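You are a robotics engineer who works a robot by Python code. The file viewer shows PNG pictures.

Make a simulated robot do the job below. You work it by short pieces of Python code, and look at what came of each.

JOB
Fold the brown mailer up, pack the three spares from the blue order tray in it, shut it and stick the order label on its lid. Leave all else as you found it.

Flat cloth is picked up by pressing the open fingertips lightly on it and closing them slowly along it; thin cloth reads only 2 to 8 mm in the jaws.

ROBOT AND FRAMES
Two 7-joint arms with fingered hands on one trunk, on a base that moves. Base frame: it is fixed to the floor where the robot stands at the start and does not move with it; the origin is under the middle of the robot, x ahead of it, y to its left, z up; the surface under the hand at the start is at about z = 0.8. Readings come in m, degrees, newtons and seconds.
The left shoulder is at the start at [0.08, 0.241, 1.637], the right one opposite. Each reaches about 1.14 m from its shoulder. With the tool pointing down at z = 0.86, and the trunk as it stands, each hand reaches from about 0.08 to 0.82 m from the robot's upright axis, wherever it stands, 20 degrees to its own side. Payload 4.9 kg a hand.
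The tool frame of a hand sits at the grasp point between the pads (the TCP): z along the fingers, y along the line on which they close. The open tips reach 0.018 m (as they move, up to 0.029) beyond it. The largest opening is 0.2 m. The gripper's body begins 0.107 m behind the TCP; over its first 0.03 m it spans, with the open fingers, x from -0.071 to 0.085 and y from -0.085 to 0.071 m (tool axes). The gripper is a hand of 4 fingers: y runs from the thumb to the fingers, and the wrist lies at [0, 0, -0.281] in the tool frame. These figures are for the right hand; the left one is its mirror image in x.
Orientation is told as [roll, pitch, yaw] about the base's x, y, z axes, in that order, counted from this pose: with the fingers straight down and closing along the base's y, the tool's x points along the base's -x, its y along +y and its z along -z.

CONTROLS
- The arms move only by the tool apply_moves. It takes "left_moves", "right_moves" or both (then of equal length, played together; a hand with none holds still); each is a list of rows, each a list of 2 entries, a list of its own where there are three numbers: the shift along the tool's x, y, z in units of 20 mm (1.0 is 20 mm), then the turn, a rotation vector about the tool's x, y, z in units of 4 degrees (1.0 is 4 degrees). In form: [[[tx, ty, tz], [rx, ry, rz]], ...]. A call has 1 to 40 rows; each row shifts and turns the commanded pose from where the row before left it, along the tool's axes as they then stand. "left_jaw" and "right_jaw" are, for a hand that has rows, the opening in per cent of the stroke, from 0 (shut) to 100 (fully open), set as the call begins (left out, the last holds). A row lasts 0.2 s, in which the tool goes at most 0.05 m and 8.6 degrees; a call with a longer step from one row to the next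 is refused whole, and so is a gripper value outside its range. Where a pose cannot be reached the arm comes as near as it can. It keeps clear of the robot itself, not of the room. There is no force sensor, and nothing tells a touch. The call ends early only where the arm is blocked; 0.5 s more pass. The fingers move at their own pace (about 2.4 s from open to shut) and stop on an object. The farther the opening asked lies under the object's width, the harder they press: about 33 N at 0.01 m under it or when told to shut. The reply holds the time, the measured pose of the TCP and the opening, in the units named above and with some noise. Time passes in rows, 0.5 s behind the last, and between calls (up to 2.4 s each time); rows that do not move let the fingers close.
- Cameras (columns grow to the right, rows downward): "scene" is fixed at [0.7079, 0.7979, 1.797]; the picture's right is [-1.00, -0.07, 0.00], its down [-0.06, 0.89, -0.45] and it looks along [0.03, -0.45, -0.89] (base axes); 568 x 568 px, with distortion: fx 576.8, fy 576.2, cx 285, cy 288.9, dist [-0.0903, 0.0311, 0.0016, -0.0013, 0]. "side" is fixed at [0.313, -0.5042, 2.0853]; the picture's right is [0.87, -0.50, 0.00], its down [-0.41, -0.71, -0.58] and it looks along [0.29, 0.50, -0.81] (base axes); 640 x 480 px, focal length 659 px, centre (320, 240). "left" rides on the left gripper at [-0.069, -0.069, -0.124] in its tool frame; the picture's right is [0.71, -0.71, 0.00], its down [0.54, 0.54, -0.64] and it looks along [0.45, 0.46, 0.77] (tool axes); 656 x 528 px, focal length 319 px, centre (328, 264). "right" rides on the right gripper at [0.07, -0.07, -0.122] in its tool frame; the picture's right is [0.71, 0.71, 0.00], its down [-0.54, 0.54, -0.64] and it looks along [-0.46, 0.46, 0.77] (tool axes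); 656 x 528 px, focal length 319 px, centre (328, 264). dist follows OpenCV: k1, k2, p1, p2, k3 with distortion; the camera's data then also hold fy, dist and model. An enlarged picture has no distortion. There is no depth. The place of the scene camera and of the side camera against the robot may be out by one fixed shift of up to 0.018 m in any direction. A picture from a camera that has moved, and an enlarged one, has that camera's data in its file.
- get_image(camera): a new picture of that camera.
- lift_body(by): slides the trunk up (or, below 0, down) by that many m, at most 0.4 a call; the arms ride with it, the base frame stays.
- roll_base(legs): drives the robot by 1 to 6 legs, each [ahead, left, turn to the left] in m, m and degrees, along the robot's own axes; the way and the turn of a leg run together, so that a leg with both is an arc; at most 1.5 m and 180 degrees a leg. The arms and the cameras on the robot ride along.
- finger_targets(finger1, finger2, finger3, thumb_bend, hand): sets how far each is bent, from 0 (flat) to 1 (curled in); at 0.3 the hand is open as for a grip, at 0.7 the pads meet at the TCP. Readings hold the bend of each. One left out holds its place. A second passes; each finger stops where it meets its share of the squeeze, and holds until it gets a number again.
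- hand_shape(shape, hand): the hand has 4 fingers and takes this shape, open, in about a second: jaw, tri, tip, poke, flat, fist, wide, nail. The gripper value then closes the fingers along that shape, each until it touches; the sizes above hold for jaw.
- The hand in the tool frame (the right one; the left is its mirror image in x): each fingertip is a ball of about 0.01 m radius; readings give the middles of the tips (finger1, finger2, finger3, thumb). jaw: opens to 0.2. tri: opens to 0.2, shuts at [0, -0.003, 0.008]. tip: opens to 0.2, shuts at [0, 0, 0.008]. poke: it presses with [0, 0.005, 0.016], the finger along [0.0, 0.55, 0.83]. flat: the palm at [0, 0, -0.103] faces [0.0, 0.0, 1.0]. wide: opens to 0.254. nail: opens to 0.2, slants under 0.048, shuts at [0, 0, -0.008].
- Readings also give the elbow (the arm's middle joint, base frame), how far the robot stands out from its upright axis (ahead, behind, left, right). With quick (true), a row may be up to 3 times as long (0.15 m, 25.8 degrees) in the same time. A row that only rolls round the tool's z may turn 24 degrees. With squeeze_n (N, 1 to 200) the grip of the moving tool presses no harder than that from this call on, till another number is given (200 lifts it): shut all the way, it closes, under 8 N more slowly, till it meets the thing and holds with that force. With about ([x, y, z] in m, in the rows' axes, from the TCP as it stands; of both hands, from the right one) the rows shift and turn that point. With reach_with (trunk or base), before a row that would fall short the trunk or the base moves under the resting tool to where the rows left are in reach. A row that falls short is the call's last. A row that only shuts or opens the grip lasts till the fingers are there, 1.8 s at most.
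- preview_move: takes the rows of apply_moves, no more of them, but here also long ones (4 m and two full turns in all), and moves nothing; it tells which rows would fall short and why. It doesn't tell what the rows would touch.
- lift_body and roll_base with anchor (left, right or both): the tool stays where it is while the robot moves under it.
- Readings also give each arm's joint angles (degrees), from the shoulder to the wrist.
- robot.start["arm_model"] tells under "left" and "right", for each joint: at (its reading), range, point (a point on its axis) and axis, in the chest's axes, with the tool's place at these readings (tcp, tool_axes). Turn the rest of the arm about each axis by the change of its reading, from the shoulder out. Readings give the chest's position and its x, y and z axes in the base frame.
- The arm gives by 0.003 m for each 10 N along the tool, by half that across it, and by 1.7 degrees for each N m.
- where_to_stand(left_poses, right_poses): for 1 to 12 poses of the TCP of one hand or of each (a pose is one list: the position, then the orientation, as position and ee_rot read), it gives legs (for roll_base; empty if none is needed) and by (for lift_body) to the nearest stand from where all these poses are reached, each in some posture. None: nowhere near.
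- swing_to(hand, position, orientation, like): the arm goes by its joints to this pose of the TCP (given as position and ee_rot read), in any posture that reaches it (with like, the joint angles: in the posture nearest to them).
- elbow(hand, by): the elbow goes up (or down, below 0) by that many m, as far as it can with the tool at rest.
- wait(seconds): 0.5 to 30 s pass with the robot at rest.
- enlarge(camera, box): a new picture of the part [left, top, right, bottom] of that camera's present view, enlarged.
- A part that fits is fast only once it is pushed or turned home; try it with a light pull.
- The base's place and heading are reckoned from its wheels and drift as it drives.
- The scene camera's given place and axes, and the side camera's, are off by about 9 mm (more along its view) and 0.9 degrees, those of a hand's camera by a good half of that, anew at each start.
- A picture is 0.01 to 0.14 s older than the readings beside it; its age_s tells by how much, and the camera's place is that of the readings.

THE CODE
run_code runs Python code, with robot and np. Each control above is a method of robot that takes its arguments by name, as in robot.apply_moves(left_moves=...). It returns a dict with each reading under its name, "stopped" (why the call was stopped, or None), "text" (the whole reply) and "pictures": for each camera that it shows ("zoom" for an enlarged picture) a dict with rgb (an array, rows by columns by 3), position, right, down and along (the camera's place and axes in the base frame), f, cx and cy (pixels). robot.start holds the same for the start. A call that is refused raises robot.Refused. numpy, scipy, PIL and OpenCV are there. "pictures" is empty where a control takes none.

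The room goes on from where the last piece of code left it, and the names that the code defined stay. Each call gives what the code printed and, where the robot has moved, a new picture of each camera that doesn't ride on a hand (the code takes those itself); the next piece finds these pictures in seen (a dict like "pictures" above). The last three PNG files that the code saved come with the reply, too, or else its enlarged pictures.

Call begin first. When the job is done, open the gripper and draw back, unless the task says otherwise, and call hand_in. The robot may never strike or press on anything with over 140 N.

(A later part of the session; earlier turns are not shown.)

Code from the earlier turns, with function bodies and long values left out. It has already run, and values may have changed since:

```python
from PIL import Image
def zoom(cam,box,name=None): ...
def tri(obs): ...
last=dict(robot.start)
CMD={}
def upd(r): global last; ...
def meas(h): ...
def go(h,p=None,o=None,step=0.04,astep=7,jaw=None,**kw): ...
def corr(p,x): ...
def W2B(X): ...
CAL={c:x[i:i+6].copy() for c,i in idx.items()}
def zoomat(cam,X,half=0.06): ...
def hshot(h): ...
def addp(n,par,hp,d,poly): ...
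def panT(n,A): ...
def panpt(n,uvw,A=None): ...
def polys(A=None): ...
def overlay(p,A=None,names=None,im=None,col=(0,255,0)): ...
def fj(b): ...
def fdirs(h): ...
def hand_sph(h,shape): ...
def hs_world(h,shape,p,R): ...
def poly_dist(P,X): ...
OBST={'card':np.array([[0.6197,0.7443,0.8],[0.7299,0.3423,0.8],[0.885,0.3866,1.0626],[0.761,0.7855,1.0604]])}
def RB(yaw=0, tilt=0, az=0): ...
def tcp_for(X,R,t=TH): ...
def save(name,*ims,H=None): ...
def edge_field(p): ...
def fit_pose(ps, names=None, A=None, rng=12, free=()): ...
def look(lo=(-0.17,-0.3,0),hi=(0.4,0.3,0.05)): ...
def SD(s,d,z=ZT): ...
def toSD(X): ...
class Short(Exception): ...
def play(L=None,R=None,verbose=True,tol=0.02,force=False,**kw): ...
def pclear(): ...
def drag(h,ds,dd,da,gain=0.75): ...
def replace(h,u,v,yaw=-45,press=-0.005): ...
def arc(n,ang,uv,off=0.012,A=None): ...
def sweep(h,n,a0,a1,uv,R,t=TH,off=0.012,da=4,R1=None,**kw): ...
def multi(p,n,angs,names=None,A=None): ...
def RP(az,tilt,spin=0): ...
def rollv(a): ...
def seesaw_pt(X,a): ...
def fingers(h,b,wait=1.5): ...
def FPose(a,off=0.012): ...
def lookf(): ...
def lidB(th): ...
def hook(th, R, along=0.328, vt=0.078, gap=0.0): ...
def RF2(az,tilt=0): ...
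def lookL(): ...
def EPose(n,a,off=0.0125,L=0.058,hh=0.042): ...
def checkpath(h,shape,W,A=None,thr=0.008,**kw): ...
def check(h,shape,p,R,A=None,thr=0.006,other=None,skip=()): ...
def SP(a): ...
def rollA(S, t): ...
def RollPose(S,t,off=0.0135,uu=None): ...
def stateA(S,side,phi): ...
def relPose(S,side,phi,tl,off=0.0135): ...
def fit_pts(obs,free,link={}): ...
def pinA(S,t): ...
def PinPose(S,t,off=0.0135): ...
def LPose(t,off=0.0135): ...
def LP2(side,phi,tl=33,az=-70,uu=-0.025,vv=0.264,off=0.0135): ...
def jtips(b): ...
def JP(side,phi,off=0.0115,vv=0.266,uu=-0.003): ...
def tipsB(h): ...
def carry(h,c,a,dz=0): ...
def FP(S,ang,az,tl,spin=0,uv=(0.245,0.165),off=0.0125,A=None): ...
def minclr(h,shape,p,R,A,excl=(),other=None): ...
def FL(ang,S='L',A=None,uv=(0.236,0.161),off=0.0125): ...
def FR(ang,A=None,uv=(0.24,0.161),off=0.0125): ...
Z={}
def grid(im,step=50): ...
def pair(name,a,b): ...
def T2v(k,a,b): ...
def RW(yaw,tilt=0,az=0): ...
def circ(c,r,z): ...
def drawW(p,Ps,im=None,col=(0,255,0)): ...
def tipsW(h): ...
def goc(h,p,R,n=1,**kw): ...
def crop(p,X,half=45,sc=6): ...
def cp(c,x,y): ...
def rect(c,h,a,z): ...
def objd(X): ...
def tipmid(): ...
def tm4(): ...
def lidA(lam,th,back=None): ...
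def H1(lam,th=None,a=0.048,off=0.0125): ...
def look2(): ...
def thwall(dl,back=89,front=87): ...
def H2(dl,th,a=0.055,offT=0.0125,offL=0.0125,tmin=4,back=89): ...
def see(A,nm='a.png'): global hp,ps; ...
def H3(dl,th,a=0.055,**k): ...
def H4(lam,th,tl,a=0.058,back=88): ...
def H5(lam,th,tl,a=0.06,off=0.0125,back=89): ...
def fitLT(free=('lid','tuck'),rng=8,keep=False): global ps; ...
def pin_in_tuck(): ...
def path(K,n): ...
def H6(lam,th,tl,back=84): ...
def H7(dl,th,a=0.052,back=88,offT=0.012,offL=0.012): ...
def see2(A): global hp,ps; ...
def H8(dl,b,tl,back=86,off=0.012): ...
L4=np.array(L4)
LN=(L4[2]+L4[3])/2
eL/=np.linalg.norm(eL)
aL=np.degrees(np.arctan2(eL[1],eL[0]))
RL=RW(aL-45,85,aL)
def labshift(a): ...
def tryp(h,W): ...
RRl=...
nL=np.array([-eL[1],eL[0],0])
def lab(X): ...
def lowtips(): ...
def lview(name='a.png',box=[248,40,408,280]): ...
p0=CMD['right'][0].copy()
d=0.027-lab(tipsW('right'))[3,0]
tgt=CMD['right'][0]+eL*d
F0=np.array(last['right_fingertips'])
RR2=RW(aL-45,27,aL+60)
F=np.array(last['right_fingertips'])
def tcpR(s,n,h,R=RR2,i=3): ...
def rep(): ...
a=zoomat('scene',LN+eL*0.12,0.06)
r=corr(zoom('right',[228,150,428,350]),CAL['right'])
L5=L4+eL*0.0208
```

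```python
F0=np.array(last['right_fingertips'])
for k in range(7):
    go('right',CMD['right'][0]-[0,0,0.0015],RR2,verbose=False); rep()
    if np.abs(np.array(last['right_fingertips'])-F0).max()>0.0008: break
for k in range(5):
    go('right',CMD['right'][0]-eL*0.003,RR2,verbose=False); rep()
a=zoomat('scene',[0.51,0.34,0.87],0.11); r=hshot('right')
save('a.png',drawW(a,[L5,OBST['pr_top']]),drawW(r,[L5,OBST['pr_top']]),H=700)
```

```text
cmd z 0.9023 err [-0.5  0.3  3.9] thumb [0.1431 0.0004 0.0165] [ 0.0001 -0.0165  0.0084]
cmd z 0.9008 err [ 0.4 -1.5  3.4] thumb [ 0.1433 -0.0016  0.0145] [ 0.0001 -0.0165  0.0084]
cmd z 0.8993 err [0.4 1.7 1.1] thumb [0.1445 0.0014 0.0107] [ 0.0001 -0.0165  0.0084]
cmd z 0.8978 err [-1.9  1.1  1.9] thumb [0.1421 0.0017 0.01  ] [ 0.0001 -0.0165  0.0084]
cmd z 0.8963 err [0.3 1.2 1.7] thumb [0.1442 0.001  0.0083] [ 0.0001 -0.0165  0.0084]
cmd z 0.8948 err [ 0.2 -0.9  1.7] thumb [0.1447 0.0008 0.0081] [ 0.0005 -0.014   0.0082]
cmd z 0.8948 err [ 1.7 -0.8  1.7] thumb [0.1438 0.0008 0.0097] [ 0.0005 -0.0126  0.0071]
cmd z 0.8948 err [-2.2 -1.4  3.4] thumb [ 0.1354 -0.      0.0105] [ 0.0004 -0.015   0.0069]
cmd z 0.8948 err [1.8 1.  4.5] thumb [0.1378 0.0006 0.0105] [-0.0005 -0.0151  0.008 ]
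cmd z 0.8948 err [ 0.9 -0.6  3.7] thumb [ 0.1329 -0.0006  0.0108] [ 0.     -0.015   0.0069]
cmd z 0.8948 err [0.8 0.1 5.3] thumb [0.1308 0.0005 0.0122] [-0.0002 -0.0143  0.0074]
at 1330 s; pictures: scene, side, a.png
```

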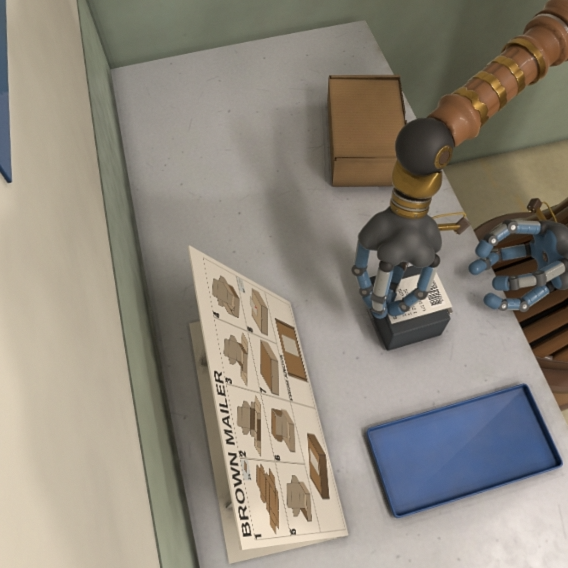

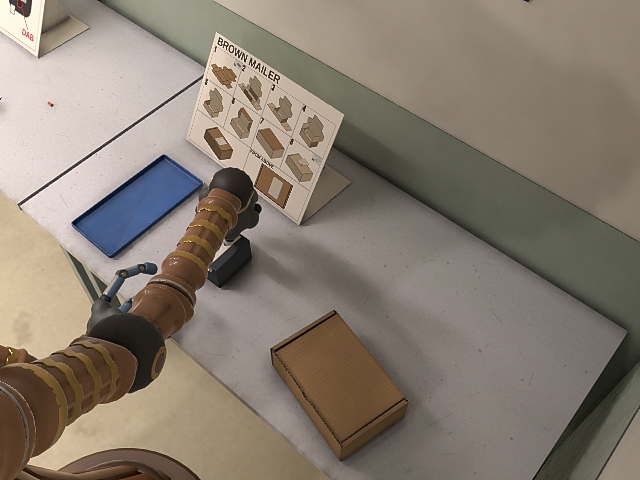

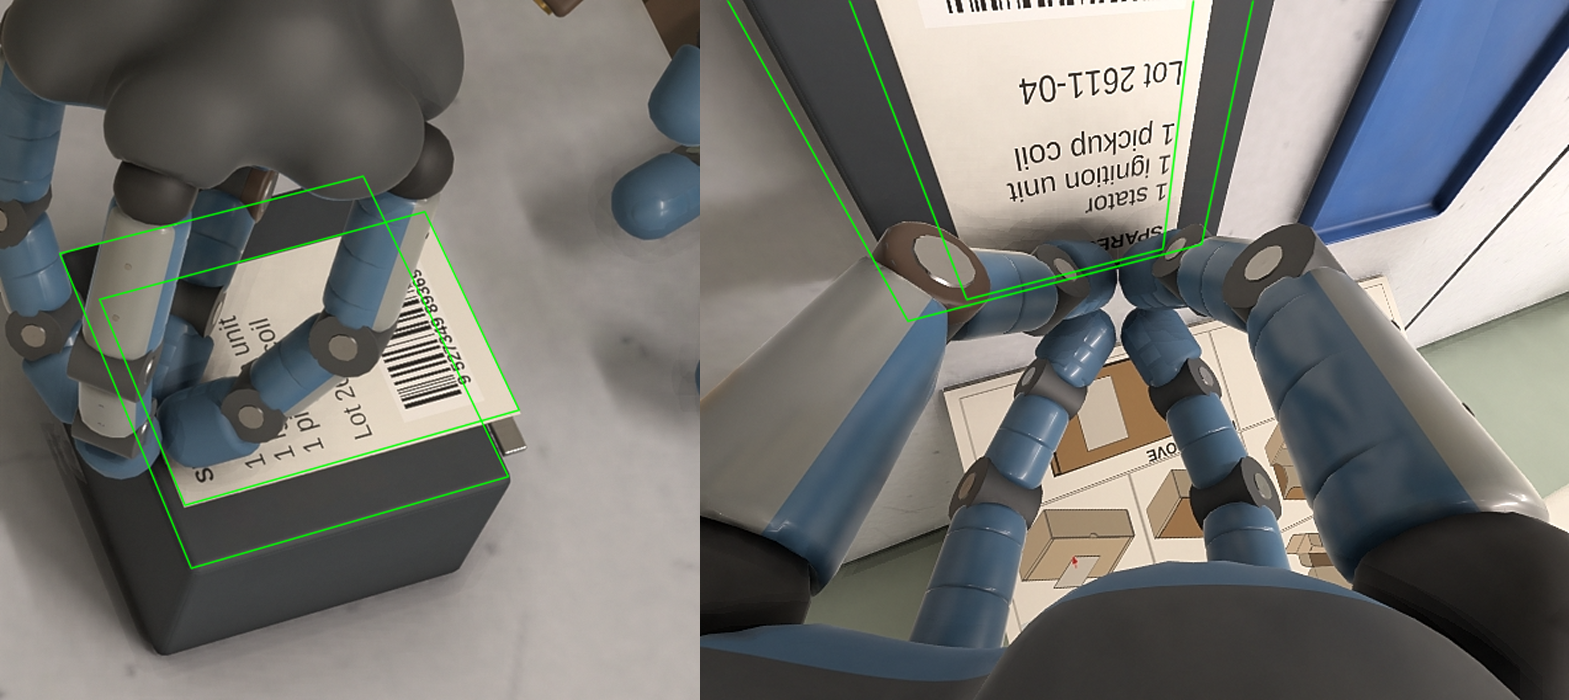

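```python
go('right',CMD['right'][0]+[0,0,0.03],RR2,verbose=False,step=0.01)
go('right',CMD['right'][0]+[0,-0.08,0.06],RR2); go('right',[0.56,0.10,1.02],RR2)
for n in (1,2,3):
    play(L=[CMD['left']],left_jaw=30,verbose=False); upd(robot.wait(seconds=0.5)); w0=last['left_width']
    p=CMD['left'][0].copy(); play(L=[(p+eL*0.002*(i+1),RL) for i in range(n)],left_jaw=16,verbose=False); w1=last['left_width']; f=last['left_fingertips']
    upd(robot.wait(seconds=0.5)); w2=last['left_width']; upd(robot.wait(seconds=0.5)); print(n,w0,w1,w2,last['left_width'],f)
a=zoomat('scene',LN+eL*0.03,0.06); b=zoomat('side',LN+eL*0.03,0.06); Z['lab4']=[a,b]
save('a.png',a['rgb'],b['rgb'],H=700)
zz=corr(zoom('left',[288,60,368,220]),CAL['left']); save('b.png',np.rot90(zz['rgb'],-1),H=800)
```

```text
right p [0.5789 0.2916 0.9831] rpy [26.2, 6.6, -22.8] err mm [ 2.2 -1.6 -1.7] deg [-0.1 -0.1 -0.1] w 0.0125
right p [0.5617 0.0995 1.0222] rpy [26.1, 6.7, -22.8] err mm [ 1.7 -0.5  2.2] deg [-0.1 -0.  -0.1] w 0.0125
1 0.0594 0.0344 0.0308 0.031 [[-0.0288, -0.0005, 0.0091], [-0.0006, 0.0285, 0.0079], [0.029, -0.0009, 0.0081], [0.001, -0.0277, 0.0079]]
2 0.0581 0.0349 0.0311 0.0312 [[-0.0234, -0.0002, 0.007], [0.0002, 0.0238, 0.0056], [0.0244, -0.0002, 0.0052], [-0.0003, -0.0256, 0.0072]]
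3 0.0594 0.0343 0.0315 0.0319 [[-0.02, 0.0004, 0.0038], [0.0, 0.019, 0.003], [0.0188, -0.0007, 0.0044], [0.0, -0.0214, 0.0052]]
at 1343 s; pictures: scene, side, a.png, b.png
```

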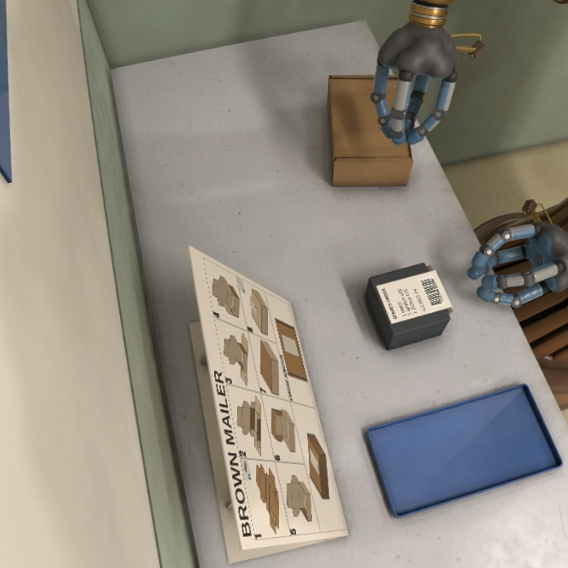

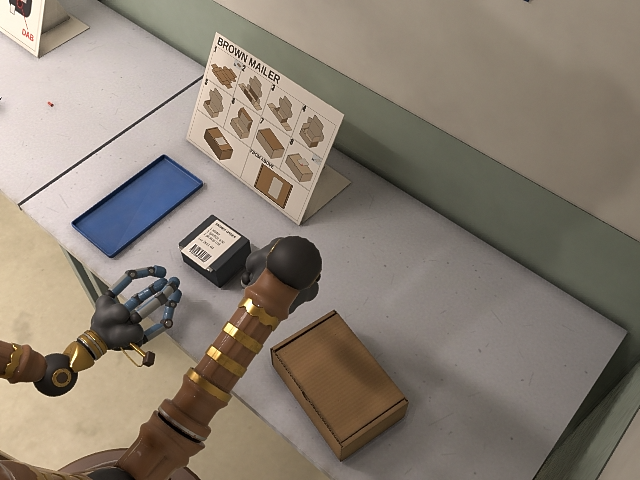

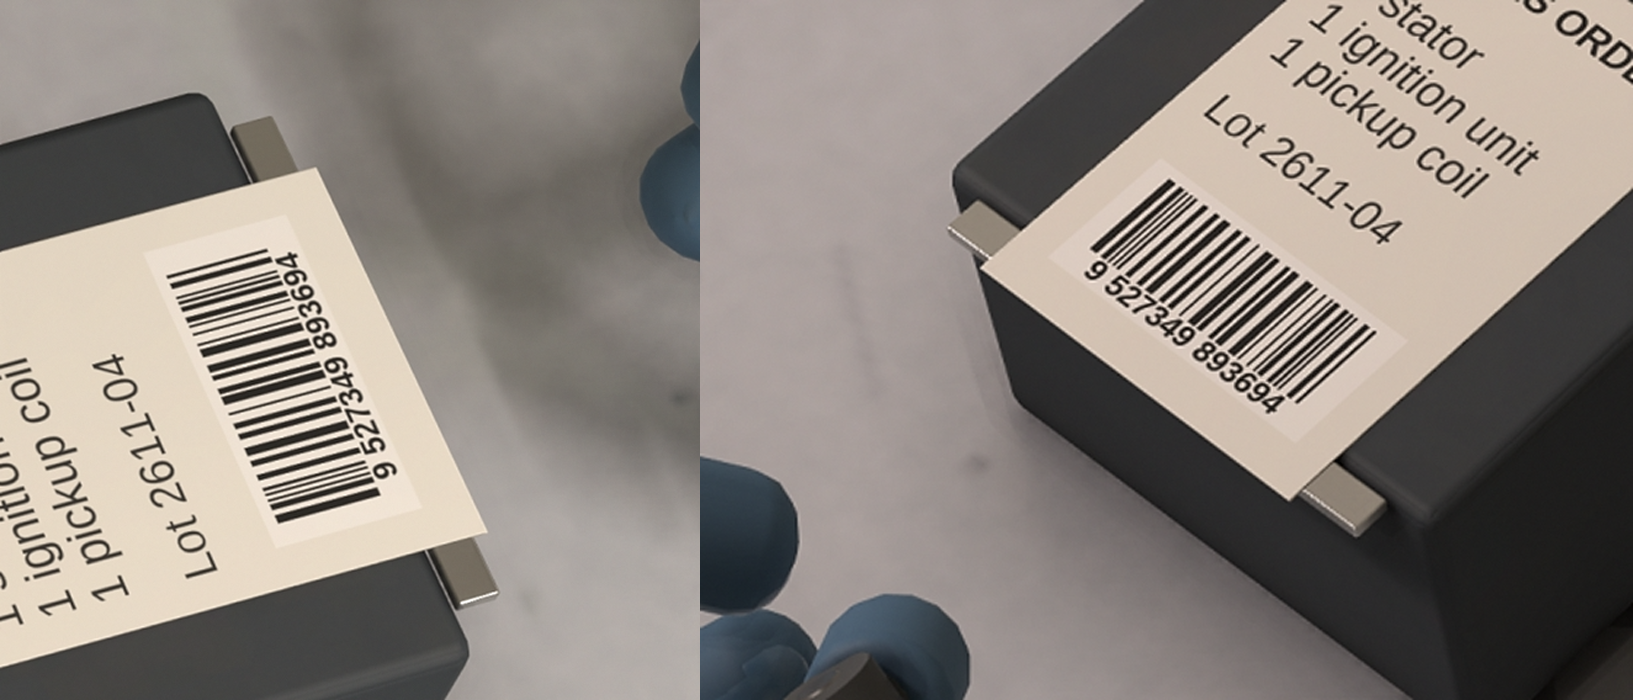

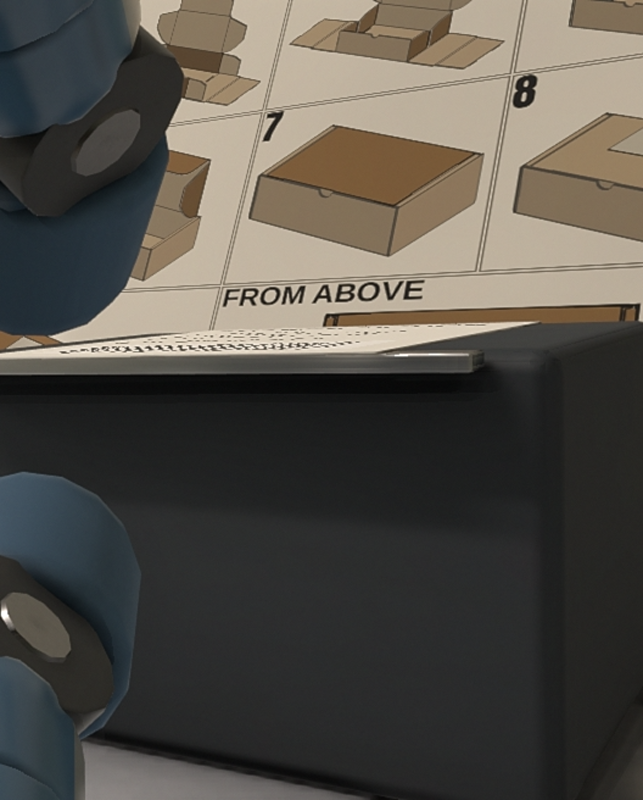

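```python
X1,_=tri([(Z['lab4'][0],232*568/700,126*568/700),(Z['lab4'][1],(1383-700)*480/700,512*480/700)]) if False else (None,None)
def T3(k,a,b):
    A,B=Z[k]; sa=A['rgb'].shape[0]/700; sb=B['rgb'].shape[0]/700; off=int(A['rgb'].shape[1]/sa)
    X,e=tri([(A,a[0]*sa,a[1]*sa),(B,(b[0]-off)*sb,b[1]*sb)]); print(lab(X),round(e[0]*1000,1)); return X
T3('lab4',(317,168),(1288,501)); T3('lab4',(488,532),(981,269)); T3('lab4',(272,117),(1357,529)); T3('lab4',(497,592),(949,227)); T3('lab4',(232,127),(1383,505)); T3('lab4',(458,602),(976,201))
play(L=[CMD['left']],left_jaw=30,verbose=False); upd(robot.wait(seconds=2))
FL=np.array(last['left_fingertips']); print(FL)
RL=RW(aL-45,82,aL)
def tcpL(s,h,R=None,idx=(2,3)):
    R=RL if R is None else R
    return LN+eL*s+np.array([0,0,h])-R@FL[list(idx)].mean(0)
def repL():
    T=lab(tipsW('left')); F=np.array(last['left_fingertips'])
    print('err',np.round((meas('left')[0]-CMD['left'][0])*1000,1),'s',T[:,0],'h',T[:,2],F[2].round(4),F[3].round(4))
print(check('left',[0.58]*4,tcpL(0.0175,-0.022),RL,thr=0.015))
go('left',tcpL(-0.01,-0.022),RL,step=0.02,verbose=False); repL()
goc('left',tcpL(0.0165,-0.022),RL,step=0.006); repL()
def ledge(name='a.png',box=[268,190,408,330]):
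    zz=corr(zoom('left',box),CAL['left']); a=zoomat('scene',LN+eL*0.03,0.06)
    save(name,np.rot90(zz['rgb'],-1),drawW(a,[L5]),H=700)
ledge()
```

```text
[[ 0.021  -0.0371 -0.0004]] 0.9
[[ 0.0213  0.0383 -0.0007]] 1.1
[[ 0.0244 -0.0496 -0.0011]] 1.1
[[ 0.0242  0.0493 -0.0012]] 1.0
[[ 0.0314 -0.0497 -0.0017]] 0.5
[[ 0.0312  0.0493 -0.0011]] 0.7
[[-0.0396  0.0002  0.0086]
 [-0.0002  0.0397  0.0078]
 [ 0.0401 -0.0004  0.0081]
 [ 0.     -0.0383  0.0082]]
pr_top/f0.tip:14 pr_top/f1.tip:14 pr_top/f2.2:9 pr_top/f2.tip:2 pr_top/f3.2:10 pr_top/f3.tip:3 pr0/f3.2:11 pr0/f3.tip:10 pr2/f2.2:11 pr2/f2.tip:10 pr3/f0.tip:14 pr3/f1.tip:14 pr3/f2.2:-0 pr3/f2.tip:-8 pr3/f3.2:1 pr3/f3.tip:-7 label/f0.tip:11 label/f1.tip:11 label/f2.1:14 label/f2.2:2 label/f2.tip:-1 label/f3.1:14 label/f3.2:2 label/f3.tip:-1
err [-0.8 -0.1  1. ] s [-0.0025 -0.0035 -0.011  -0.0105] h [ 0.0344  0.0346 -0.0217 -0.0203] [ 0.0401 -0.0004  0.0081] [ 0.     -0.0383  0.0082]
left off mm [2.  1.8 1.8] cmd-p [1.  1.1 0.8]
err [1.  0.8 1.1] s [0.0273 0.0263 0.0188 0.0193] h [ 0.0353  0.0355 -0.0208 -0.0194] [ 0.0401 -0.0004  0.0081] [ 0.     -0.0383  0.0082]
at 1349 s; pictures: scene, side, a.png
```

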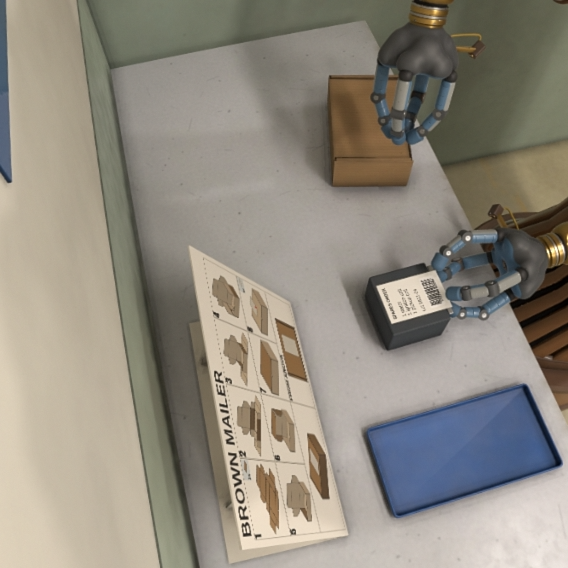

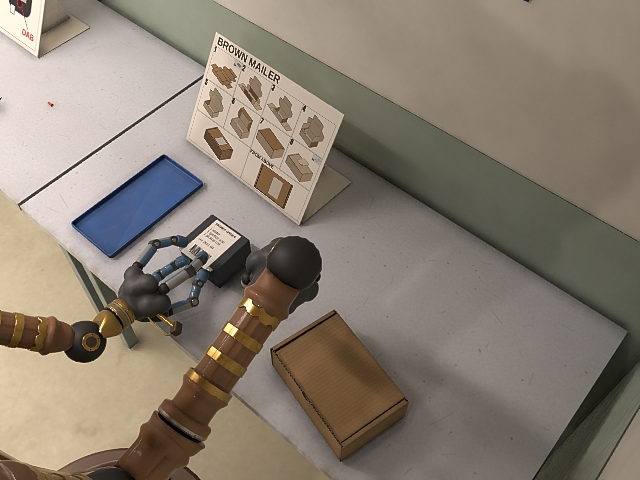

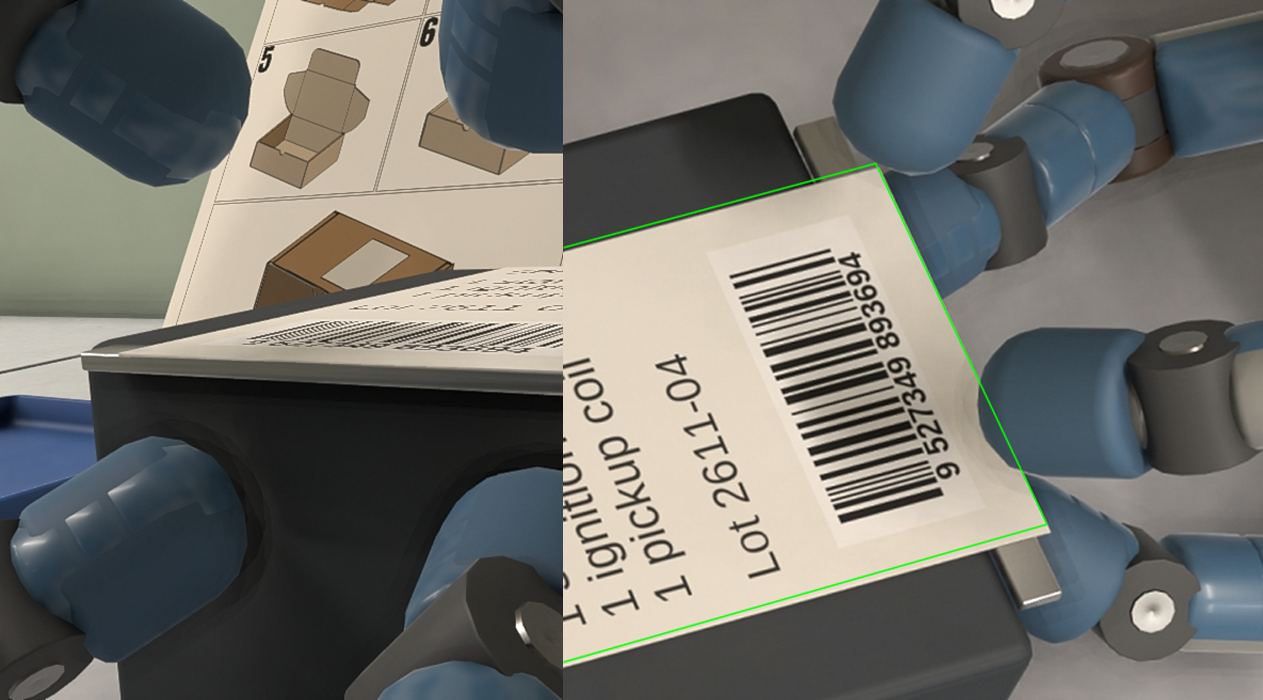

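```python
ims=[]
for k in range(6):
    go('left',CMD['left'][0]+[0,0,0.002],RL,verbose=False); repL()
    if k>=2: ims.append(np.rot90(zoom('left',[318,200,398,330])['rgb'],-1))
    if np.abs(np.array(last['left_fingertips'])-FL).max()>0.003: break
print(ims[0].shape)
Image.fromarray(np.vstack([np.hstack(ims[:2]),np.hstack(ims[-2:])]) if len(ims)>1 else ims[0]).save('a.png')
```

```text
err [-1.9 -0.9  1.2] s [0.024  0.023  0.0155 0.016 ] h [ 0.0374  0.0376 -0.0187 -0.0173] [ 0.0401 -0.0004  0.0081] [ 0.     -0.0383  0.0082]
err [-1.7 -1.  -0.4] s [0.0241 0.0231 0.0157 0.0162] h [ 0.0378  0.038  -0.0183 -0.0169] [ 0.0401 -0.0004  0.0081] [ 0.     -0.0383  0.0082]
err [ 0.2 -0.4  0.6] s [0.0261 0.0251 0.0177 0.0181] h [ 0.0408  0.041  -0.0153 -0.0139] [ 0.0401 -0.0004  0.0081] [ 0.     -0.0383  0.0082]
err [ 0.5  0.8 -0.4] s [0.0268 0.0258 0.0184 0.0189] h [ 0.0418  0.042  -0.0143 -0.0129] [ 0.0401 -0.0004  0.0081] [ 0.     -0.0383  0.0082]
err [0.4 1.4 0.8] s [0.0269 0.0259 0.0185 0.0191] h [ 0.045   0.0452 -0.0111 -0.0107] [ 0.0401 -0.0004  0.0081] [-0.0004 -0.0401  0.0085]
err [-1.2  0.6 -1.5] s [0.0209 0.021  0.0148 0.0151] h [ 0.0399  0.0388 -0.0075 -0.0068] [ 0.0343 -0.0011  0.0058] [-0.0006 -0.0347  0.0058]
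(656, 528, 3)
at 1352 s; pictures: scene, side, a.png
```

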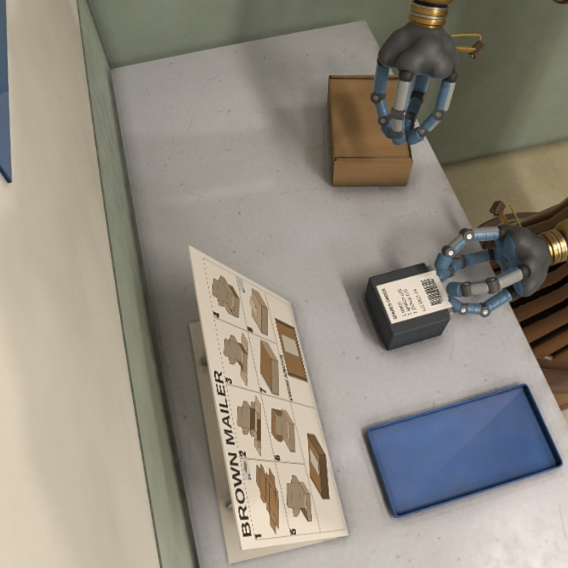

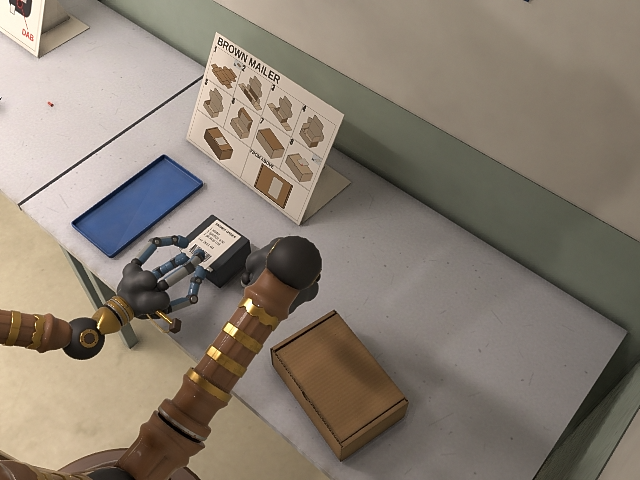

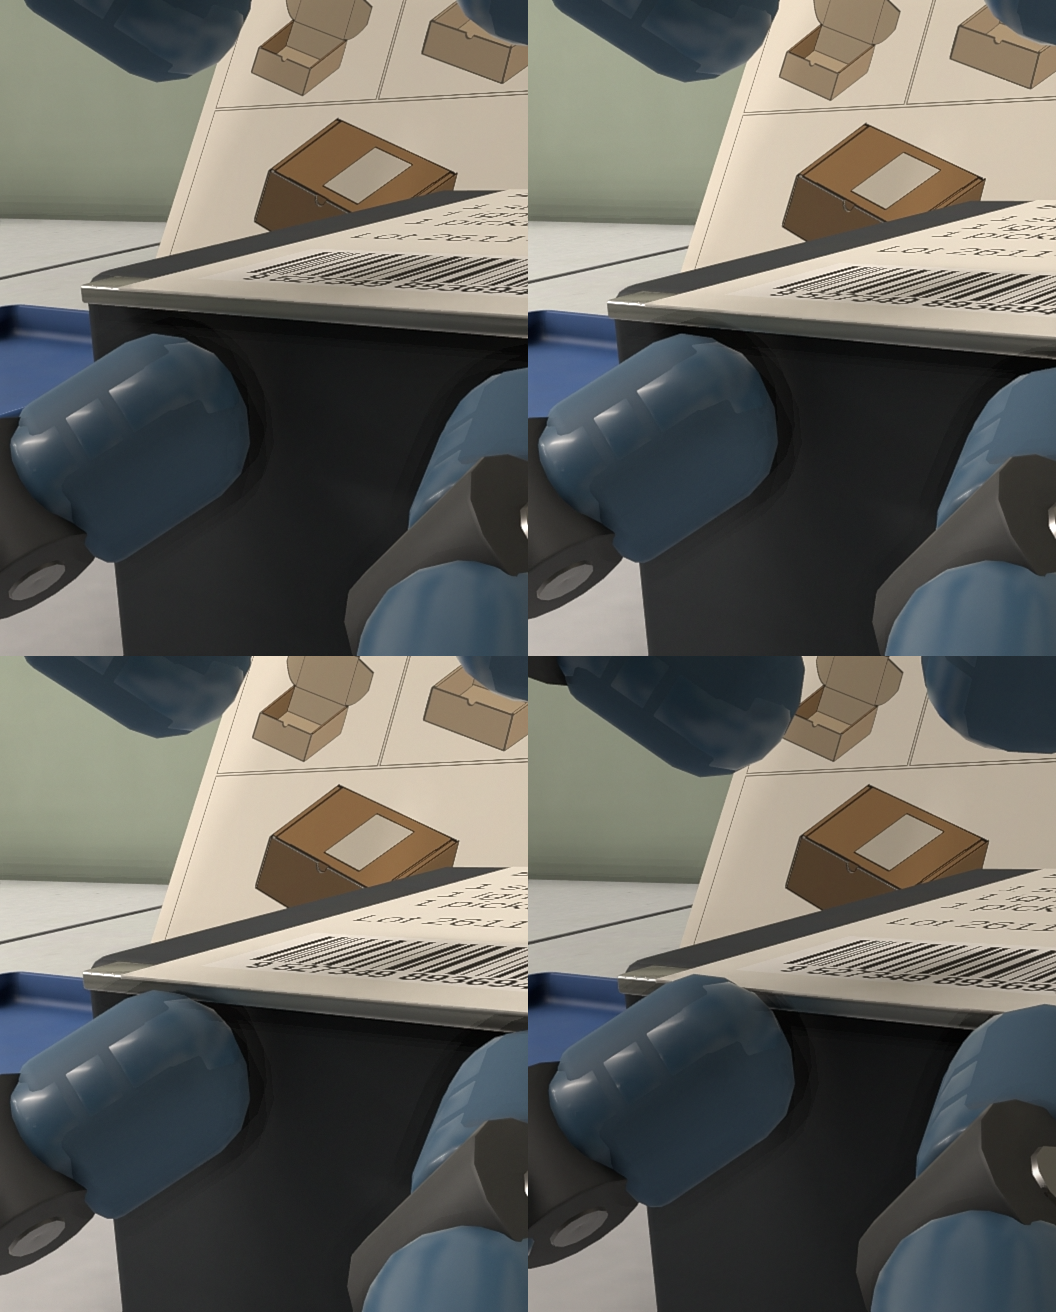

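```python
upd(robot.wait(seconds=1)); repL()
go('left',CMD['left'][0]-eL*0.004-[0,0,0.008],RL,verbose=False,step=0.004); go('left',CMD['left'][0]-eL*0.04,RL,verbose=False,step=0.015); repL()
RL=RW(aL-45,68,aL)
go('left',LN-eL*0.03,RL,verbose=False)
play(L=[CMD['left']],left_jaw=0,squeeze_n=15,verbose=False)
for i in range(3): print(last['left_width'],last['left_fingertips']); upd(robot.wait(seconds=0.7))
play(L=[CMD['left']],left_jaw=20,verbose=False); upd(robot.wait(seconds=2)); FL=np.array(last['left_fingertips']); print(FL)
a=zoomat('scene',[0.51,0.34,0.87],0.11); save('a.png',drawW(a,[L5,OBST['pr_top']]),H=600)
```

```text
err [-3.2  1.1 -0.9] s [0.0225 0.0222 0.0141 0.0148] h [ 0.0425  0.0424 -0.008  -0.0074] [ 0.0348 -0.0019  0.0069] [-0.0004 -0.0359  0.0074]
err [ 0.5  0.2 -1.2] s [-0.0177 -0.019  -0.0261 -0.0259] h [ 0.0375  0.0361 -0.0183 -0.0187] [0.0397 0.0003 0.0077] [-0.0001 -0.0399  0.0078]
0.0 [[-0.0095, 0.0008, 0.0101], [0.0006, 0.013, 0.0102], [0.0106, 0.0014, 0.01], [-0.0008, -0.011, 0.0098]]
0.0 [[-0.0088, 0.0016, 0.0103], [-0.0003, 0.0115, 0.0095], [0.0087, 0.0012, 0.0106], [0.0007, -0.0098, 0.0107]]
0.0 [[-0.0088, 0.0016, 0.0103], [-0.0003, 0.0115, 0.0095], [0.0091, 0.0006, 0.0094], [-0.0003, -0.0087, 0.0089]]
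[[-0.0295 -0.0002  0.0078]
 [ 0.0001  0.029   0.0079]
 [ 0.0298  0.0002  0.009 ]
 [-0.0005 -0.0299  0.0086]]
at 1364 s; pictures: scene, side, a.png
```

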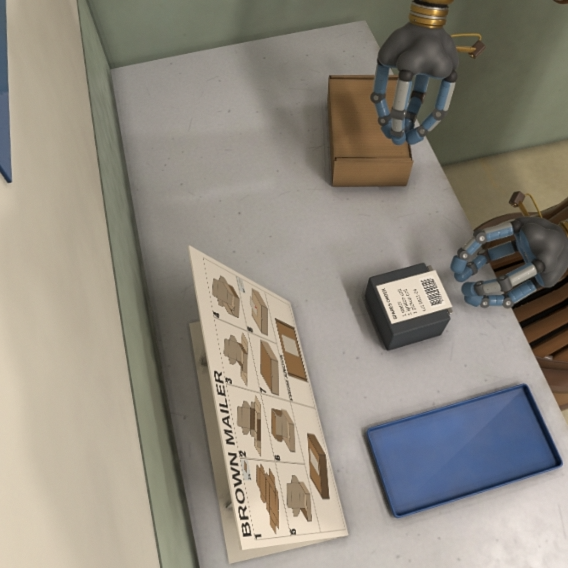

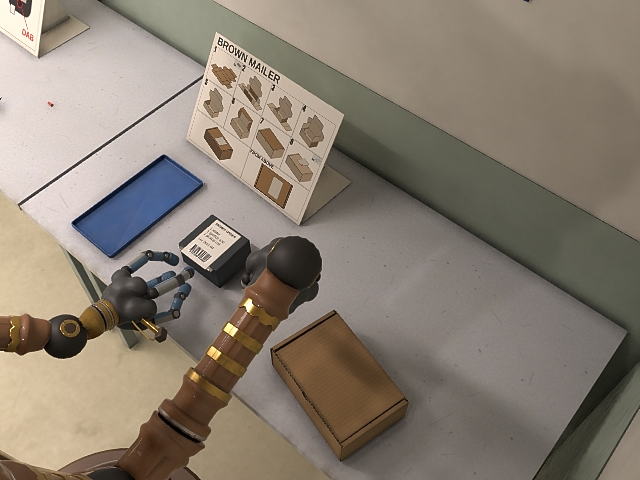

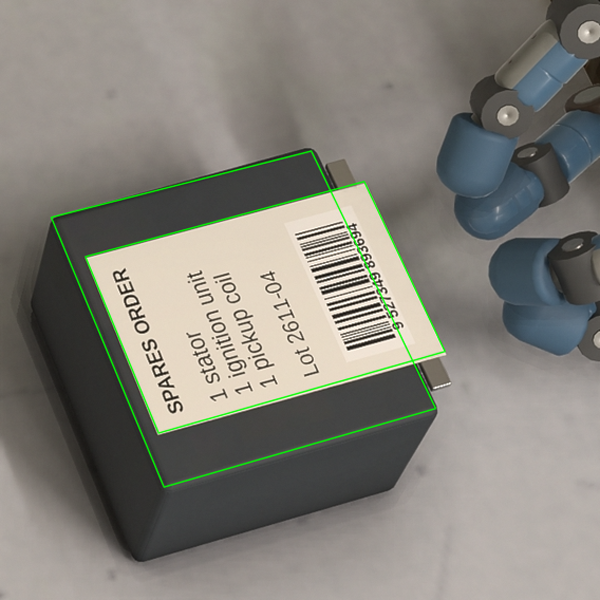

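```python
def tcpM(s,h,R=None):
    R=RL if R is None else R
    return LN+eL*s+np.array([0,0,h])-R[:,2]*0.0085
go('left',tcpM(0.0,-0.0005),RL,step=0.012,verbose=False); repL()
go('left',tcpM(0.020,-0.0005),RL,step=0.005,verbose=False)
def avgerr(h,n=4):
    E=[]
    for i in range(n): upd(robot.wait(seconds=0.5)); E.append(meas(h)[0])
    return np.mean(E,0)
e=avgerr('left')-tcpM(0.020,-0.0005); print('err',(e*1000).round(1))
go('left',tcpM(0.024,-0.0005)-e,RL,step=0.003,verbose=False); m=avgerr('left'); print('M',lab(m+RL[:,2]*0.0085)); repL()
z1=corr(zoom('left',[278,190,378,330]),CAL['left'])
play(L=[CMD['left']],left_jaw=0,squeeze_n=12,verbose=False); print(last['left_width'],last['left_fingertips']); repL()
upd(robot.wait(seconds=0.5)); print(last['left_width'],last['left_fingertips']); repL()
z2=corr(zoom('left',[278,190,378,330]),CAL['left']); a=zoomat('scene',LN+eL*0.05,0.09)
save('a.png',np.rot90(z1['rgb'],-1),np.rot90(z2['rgb'],-1),drawW(a,[L5]),H=700)
```

```text
err [1.1 0.5 0.3] s [ 0.0084  0.0084 -0.007  -0.0066] h [ 0.0192  0.019  -0.0197 -0.0195] [0.0301 0.0002 0.0082] [-0.0005 -0.0299  0.0086]
err [-0.3  1.5  0. ]
M [[ 0.023   0.0004 -0.0012]]
err [-1.4  1.5 -0.7] s [0.0301 0.0301 0.0148 0.0153] h [ 0.0183  0.018  -0.0207 -0.0205] [0.0301 0.0002 0.0082] [-0.0005 -0.0299  0.0086]
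0.0076 [[-0.0148, 0.0011, 0.0091], [-0.0008, 0.0144, 0.0083], [0.014, -0.0001, 0.0109], [0.0003, -0.0141, 0.0085]]
err [-3.5  0.8 -1.7] s [0.0256 0.0246 0.0192 0.017 ] h [ 0.008   0.0078 -0.0124 -0.0116] [ 0.014  -0.0001  0.0109] [ 0.0003 -0.0141  0.0085]
0.0068 [[-0.0128, 0.0006, 0.0078], [-0.0015, 0.0137, 0.008], [0.0121, -0.0009, 0.0084], [0.0001, -0.0121, 0.0076]]
err [-2.5  1.6  0.2] s [0.025  0.0255 0.0184 0.018 ] h [ 0.0087  0.0099 -0.0087 -0.008 ] [ 0.0121 -0.0009  0.0084] [ 0.0001 -0.0121  0.0076]
at 1373 s; pictures: scene, side, a.png
```

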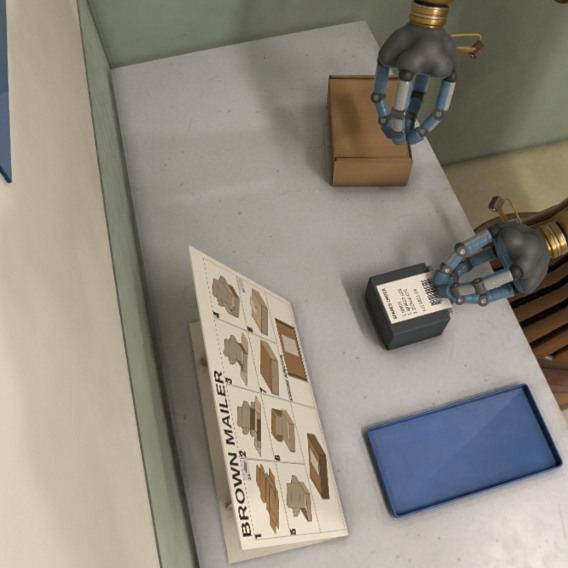

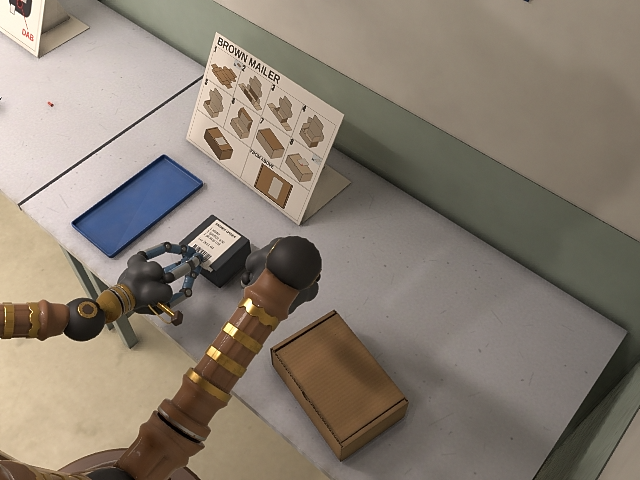

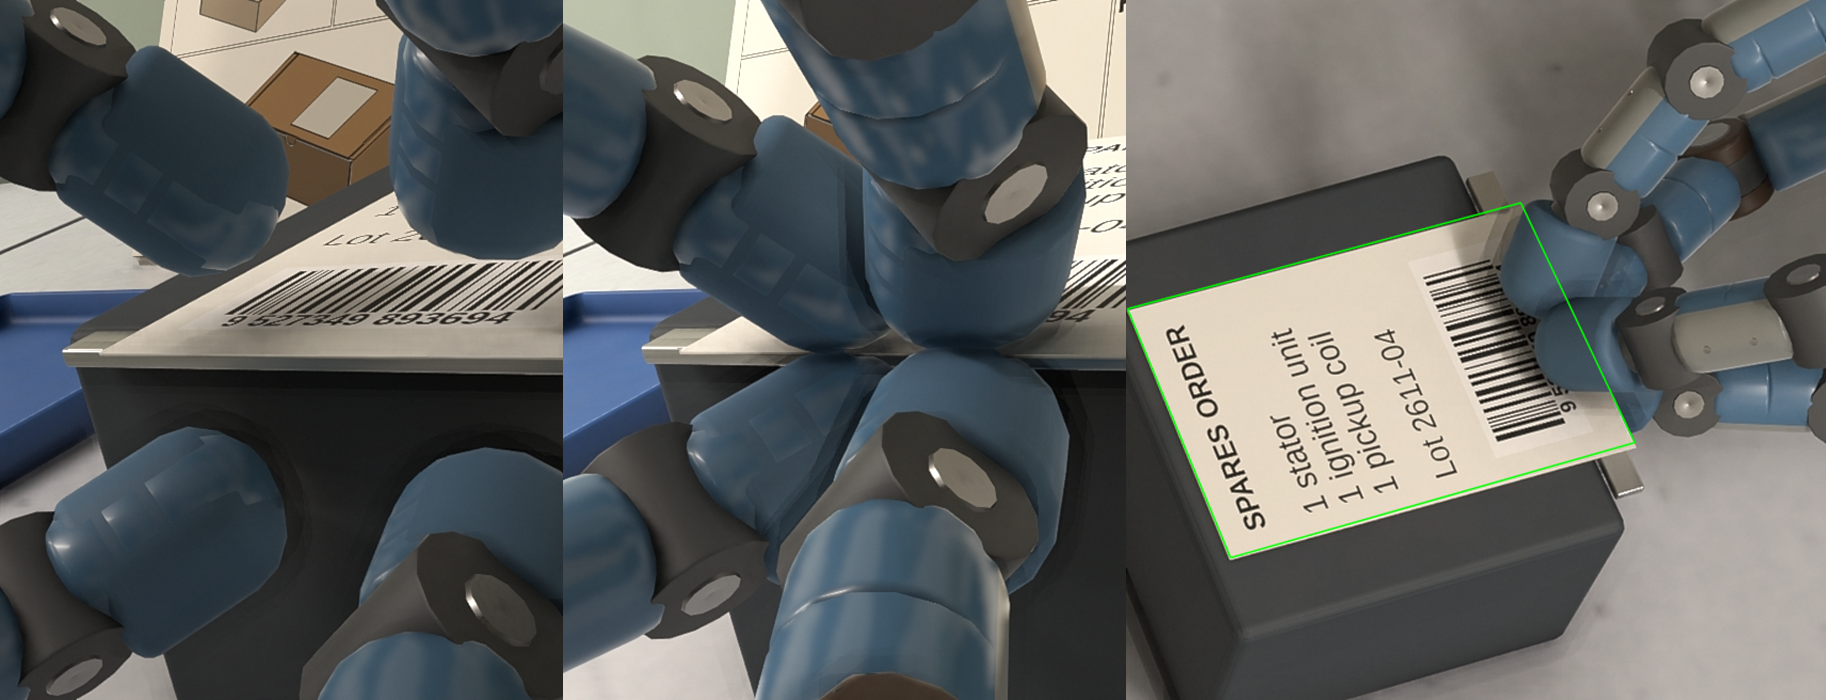

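```python
go('left',CMD['left'][0]-eL*0.02+[0,0,0.001],RL,step=0.003,verbose=False); print(last['left_width'],last['left_fingertips']); repL()
z2=corr(zoom('left',[258,130,398,330]),CAL['left']); a=zoomat('scene',LN+eL*0.05,0.10)
save('a.png',np.rot90(z2['rgb'],-1),drawW(a,[L5,OBST['pr_top']]),H=700)
```

```text
0.0001 [[-0.012, -0.0007, 0.0092], [0.0005, 0.0131, 0.0095], [0.0116, 0.0008, 0.01], [-0.0001, -0.0102, 0.0092]]
err [-1.8  0.2 -0.1] s [0.0058 0.0065 0.0007 0.0002] h [ 0.0076  0.0083 -0.0072 -0.0065] [0.0116 0.0008 0.01  ] [-0.0001 -0.0102  0.0092]
at 1375 s; pictures: scene, side, a.png
```

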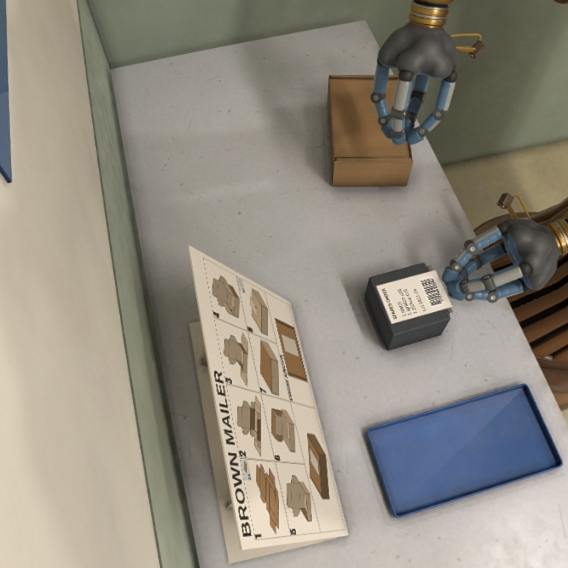

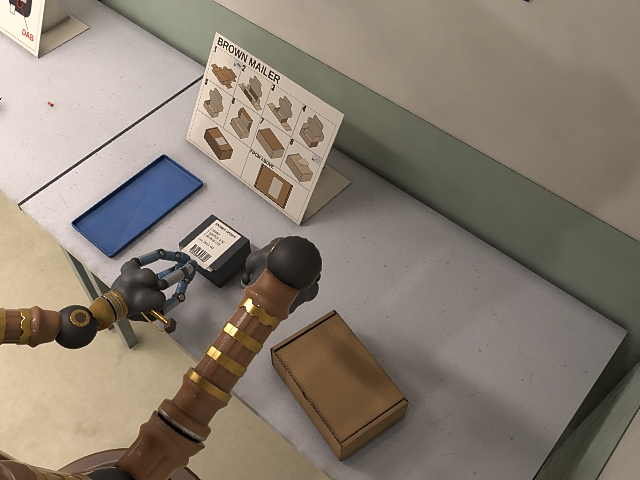

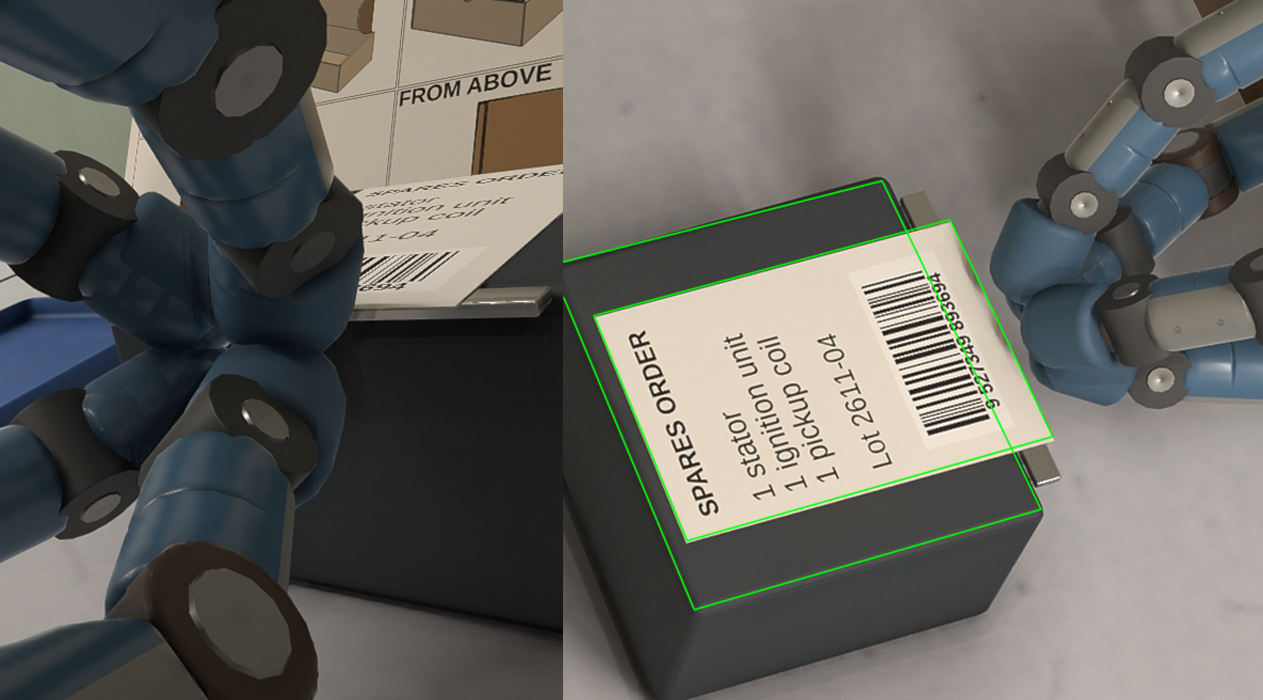

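```python
go('left',CMD['left'][0]-eL*0.025,RL,step=0.012,verbose=False)
RL=RW(aL-45,78,aL); go('left',LN-eL*0.025,RL,verbose=False)
play(L=[CMD['left']],left_jaw=20,squeeze_n=20,verbose=False); upd(robot.wait(seconds=1.5))
fingers('left',[0.62,0.62,0.62,0.62],wait=2); FL=np.array(last['left_fingertips'])
go('left',tcpL(-0.005,-0.018),RL,step=0.012,verbose=False)
go('left',tcpL(0.014,-0.018),RL,step=0.005,verbose=False)
e=avgerr('left')-tcpL(0.014,-0.018); print('err',(e*1000).round(1))
go('left',tcpL(0.0188,-0.016)-e,RL,step=0.003,verbose=False); repL()
ims=[]
for k in range(7):
    go('left',CMD['left'][0]+[0,0,0.002],RL,verbose=False); repL()
    if k in (2,4,6): ims.append(np.rot90(zoom('left',[298,170,398,330])['rgb'],-1))
    if np.abs(np.array(last['left_fingertips'])-FL).max()>0.005: ims.append(np.rot90(zoom('left',[298,170,398,330])['rgb'],-1)); break
save('a.png',*ims,H=700)
```

```text
[[-0.0299, -0.0004, 0.0078], [0.0002, 0.0302, 0.0078], [0.0305, 0.0002, 0.0085], [0.0006, -0.0299, 0.0081]]
err [-1.   0.9 -0.6]
err [-1.1  0.5 -0.7] s [0.0269 0.0271 0.0185 0.0182] h [ 0.0253  0.0257 -0.0157 -0.0162] [0.0298 0.     0.0082] [ 0.0006 -0.0299  0.0081]
err [-0.7 -0.8 -1.7] s [0.0268 0.0269 0.0184 0.0182] h [ 0.0263  0.0268 -0.0139 -0.0152] [0.029  0.0002 0.008 ] [ 0.0006 -0.0299  0.0081]
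err [-1.2 -0.9 -1.7] s [0.0263 0.0265 0.0189 0.0176] h [ 0.0283  0.0287 -0.0142 -0.0132] [ 0.0307 -0.0009  0.0094] [ 0.0006 -0.0299  0.0081]
err [-2.7 -0.2 -1.8] s [0.0252 0.0253 0.0176 0.0166] h [ 0.0302  0.0306 -0.0114 -0.0113] [ 0.03   -0.0004  0.0091] [ 0.0006 -0.0299  0.0081]
err [-2.6 -1.  -1.3] s [0.0249 0.0252 0.0164 0.0173] h [ 0.0327  0.0331 -0.0089 -0.0095] [0.033  0.0023 0.008 ] [ 0.0007 -0.0304  0.0093]
err [-2.3 -0.5 -3.1] s [0.0255 0.0256 0.017  0.0173] h [ 0.0328  0.0333 -0.0094 -0.0093] [ 0.031  -0.0006  0.0085] [-0.0003 -0.0315  0.0089]
err [-4.5  0.3 -2.7] s [0.0236 0.024  0.015  0.0143] h [ 0.0353  0.0357 -0.0057 -0.0036] [ 0.0277 -0.0022  0.008 ] [ 0.0001 -0.0269  0.007 ]
err [-3.7 -1.1 -2.5] s [0.024  0.0241 0.0163 0.0172] h [ 0.0375  0.0378 -0.0067 -0.0077] [0.0349 0.001  0.0098] [-0.0002 -0.0352  0.0109]
at 1393 s; pictures: scene, side, a.png
```

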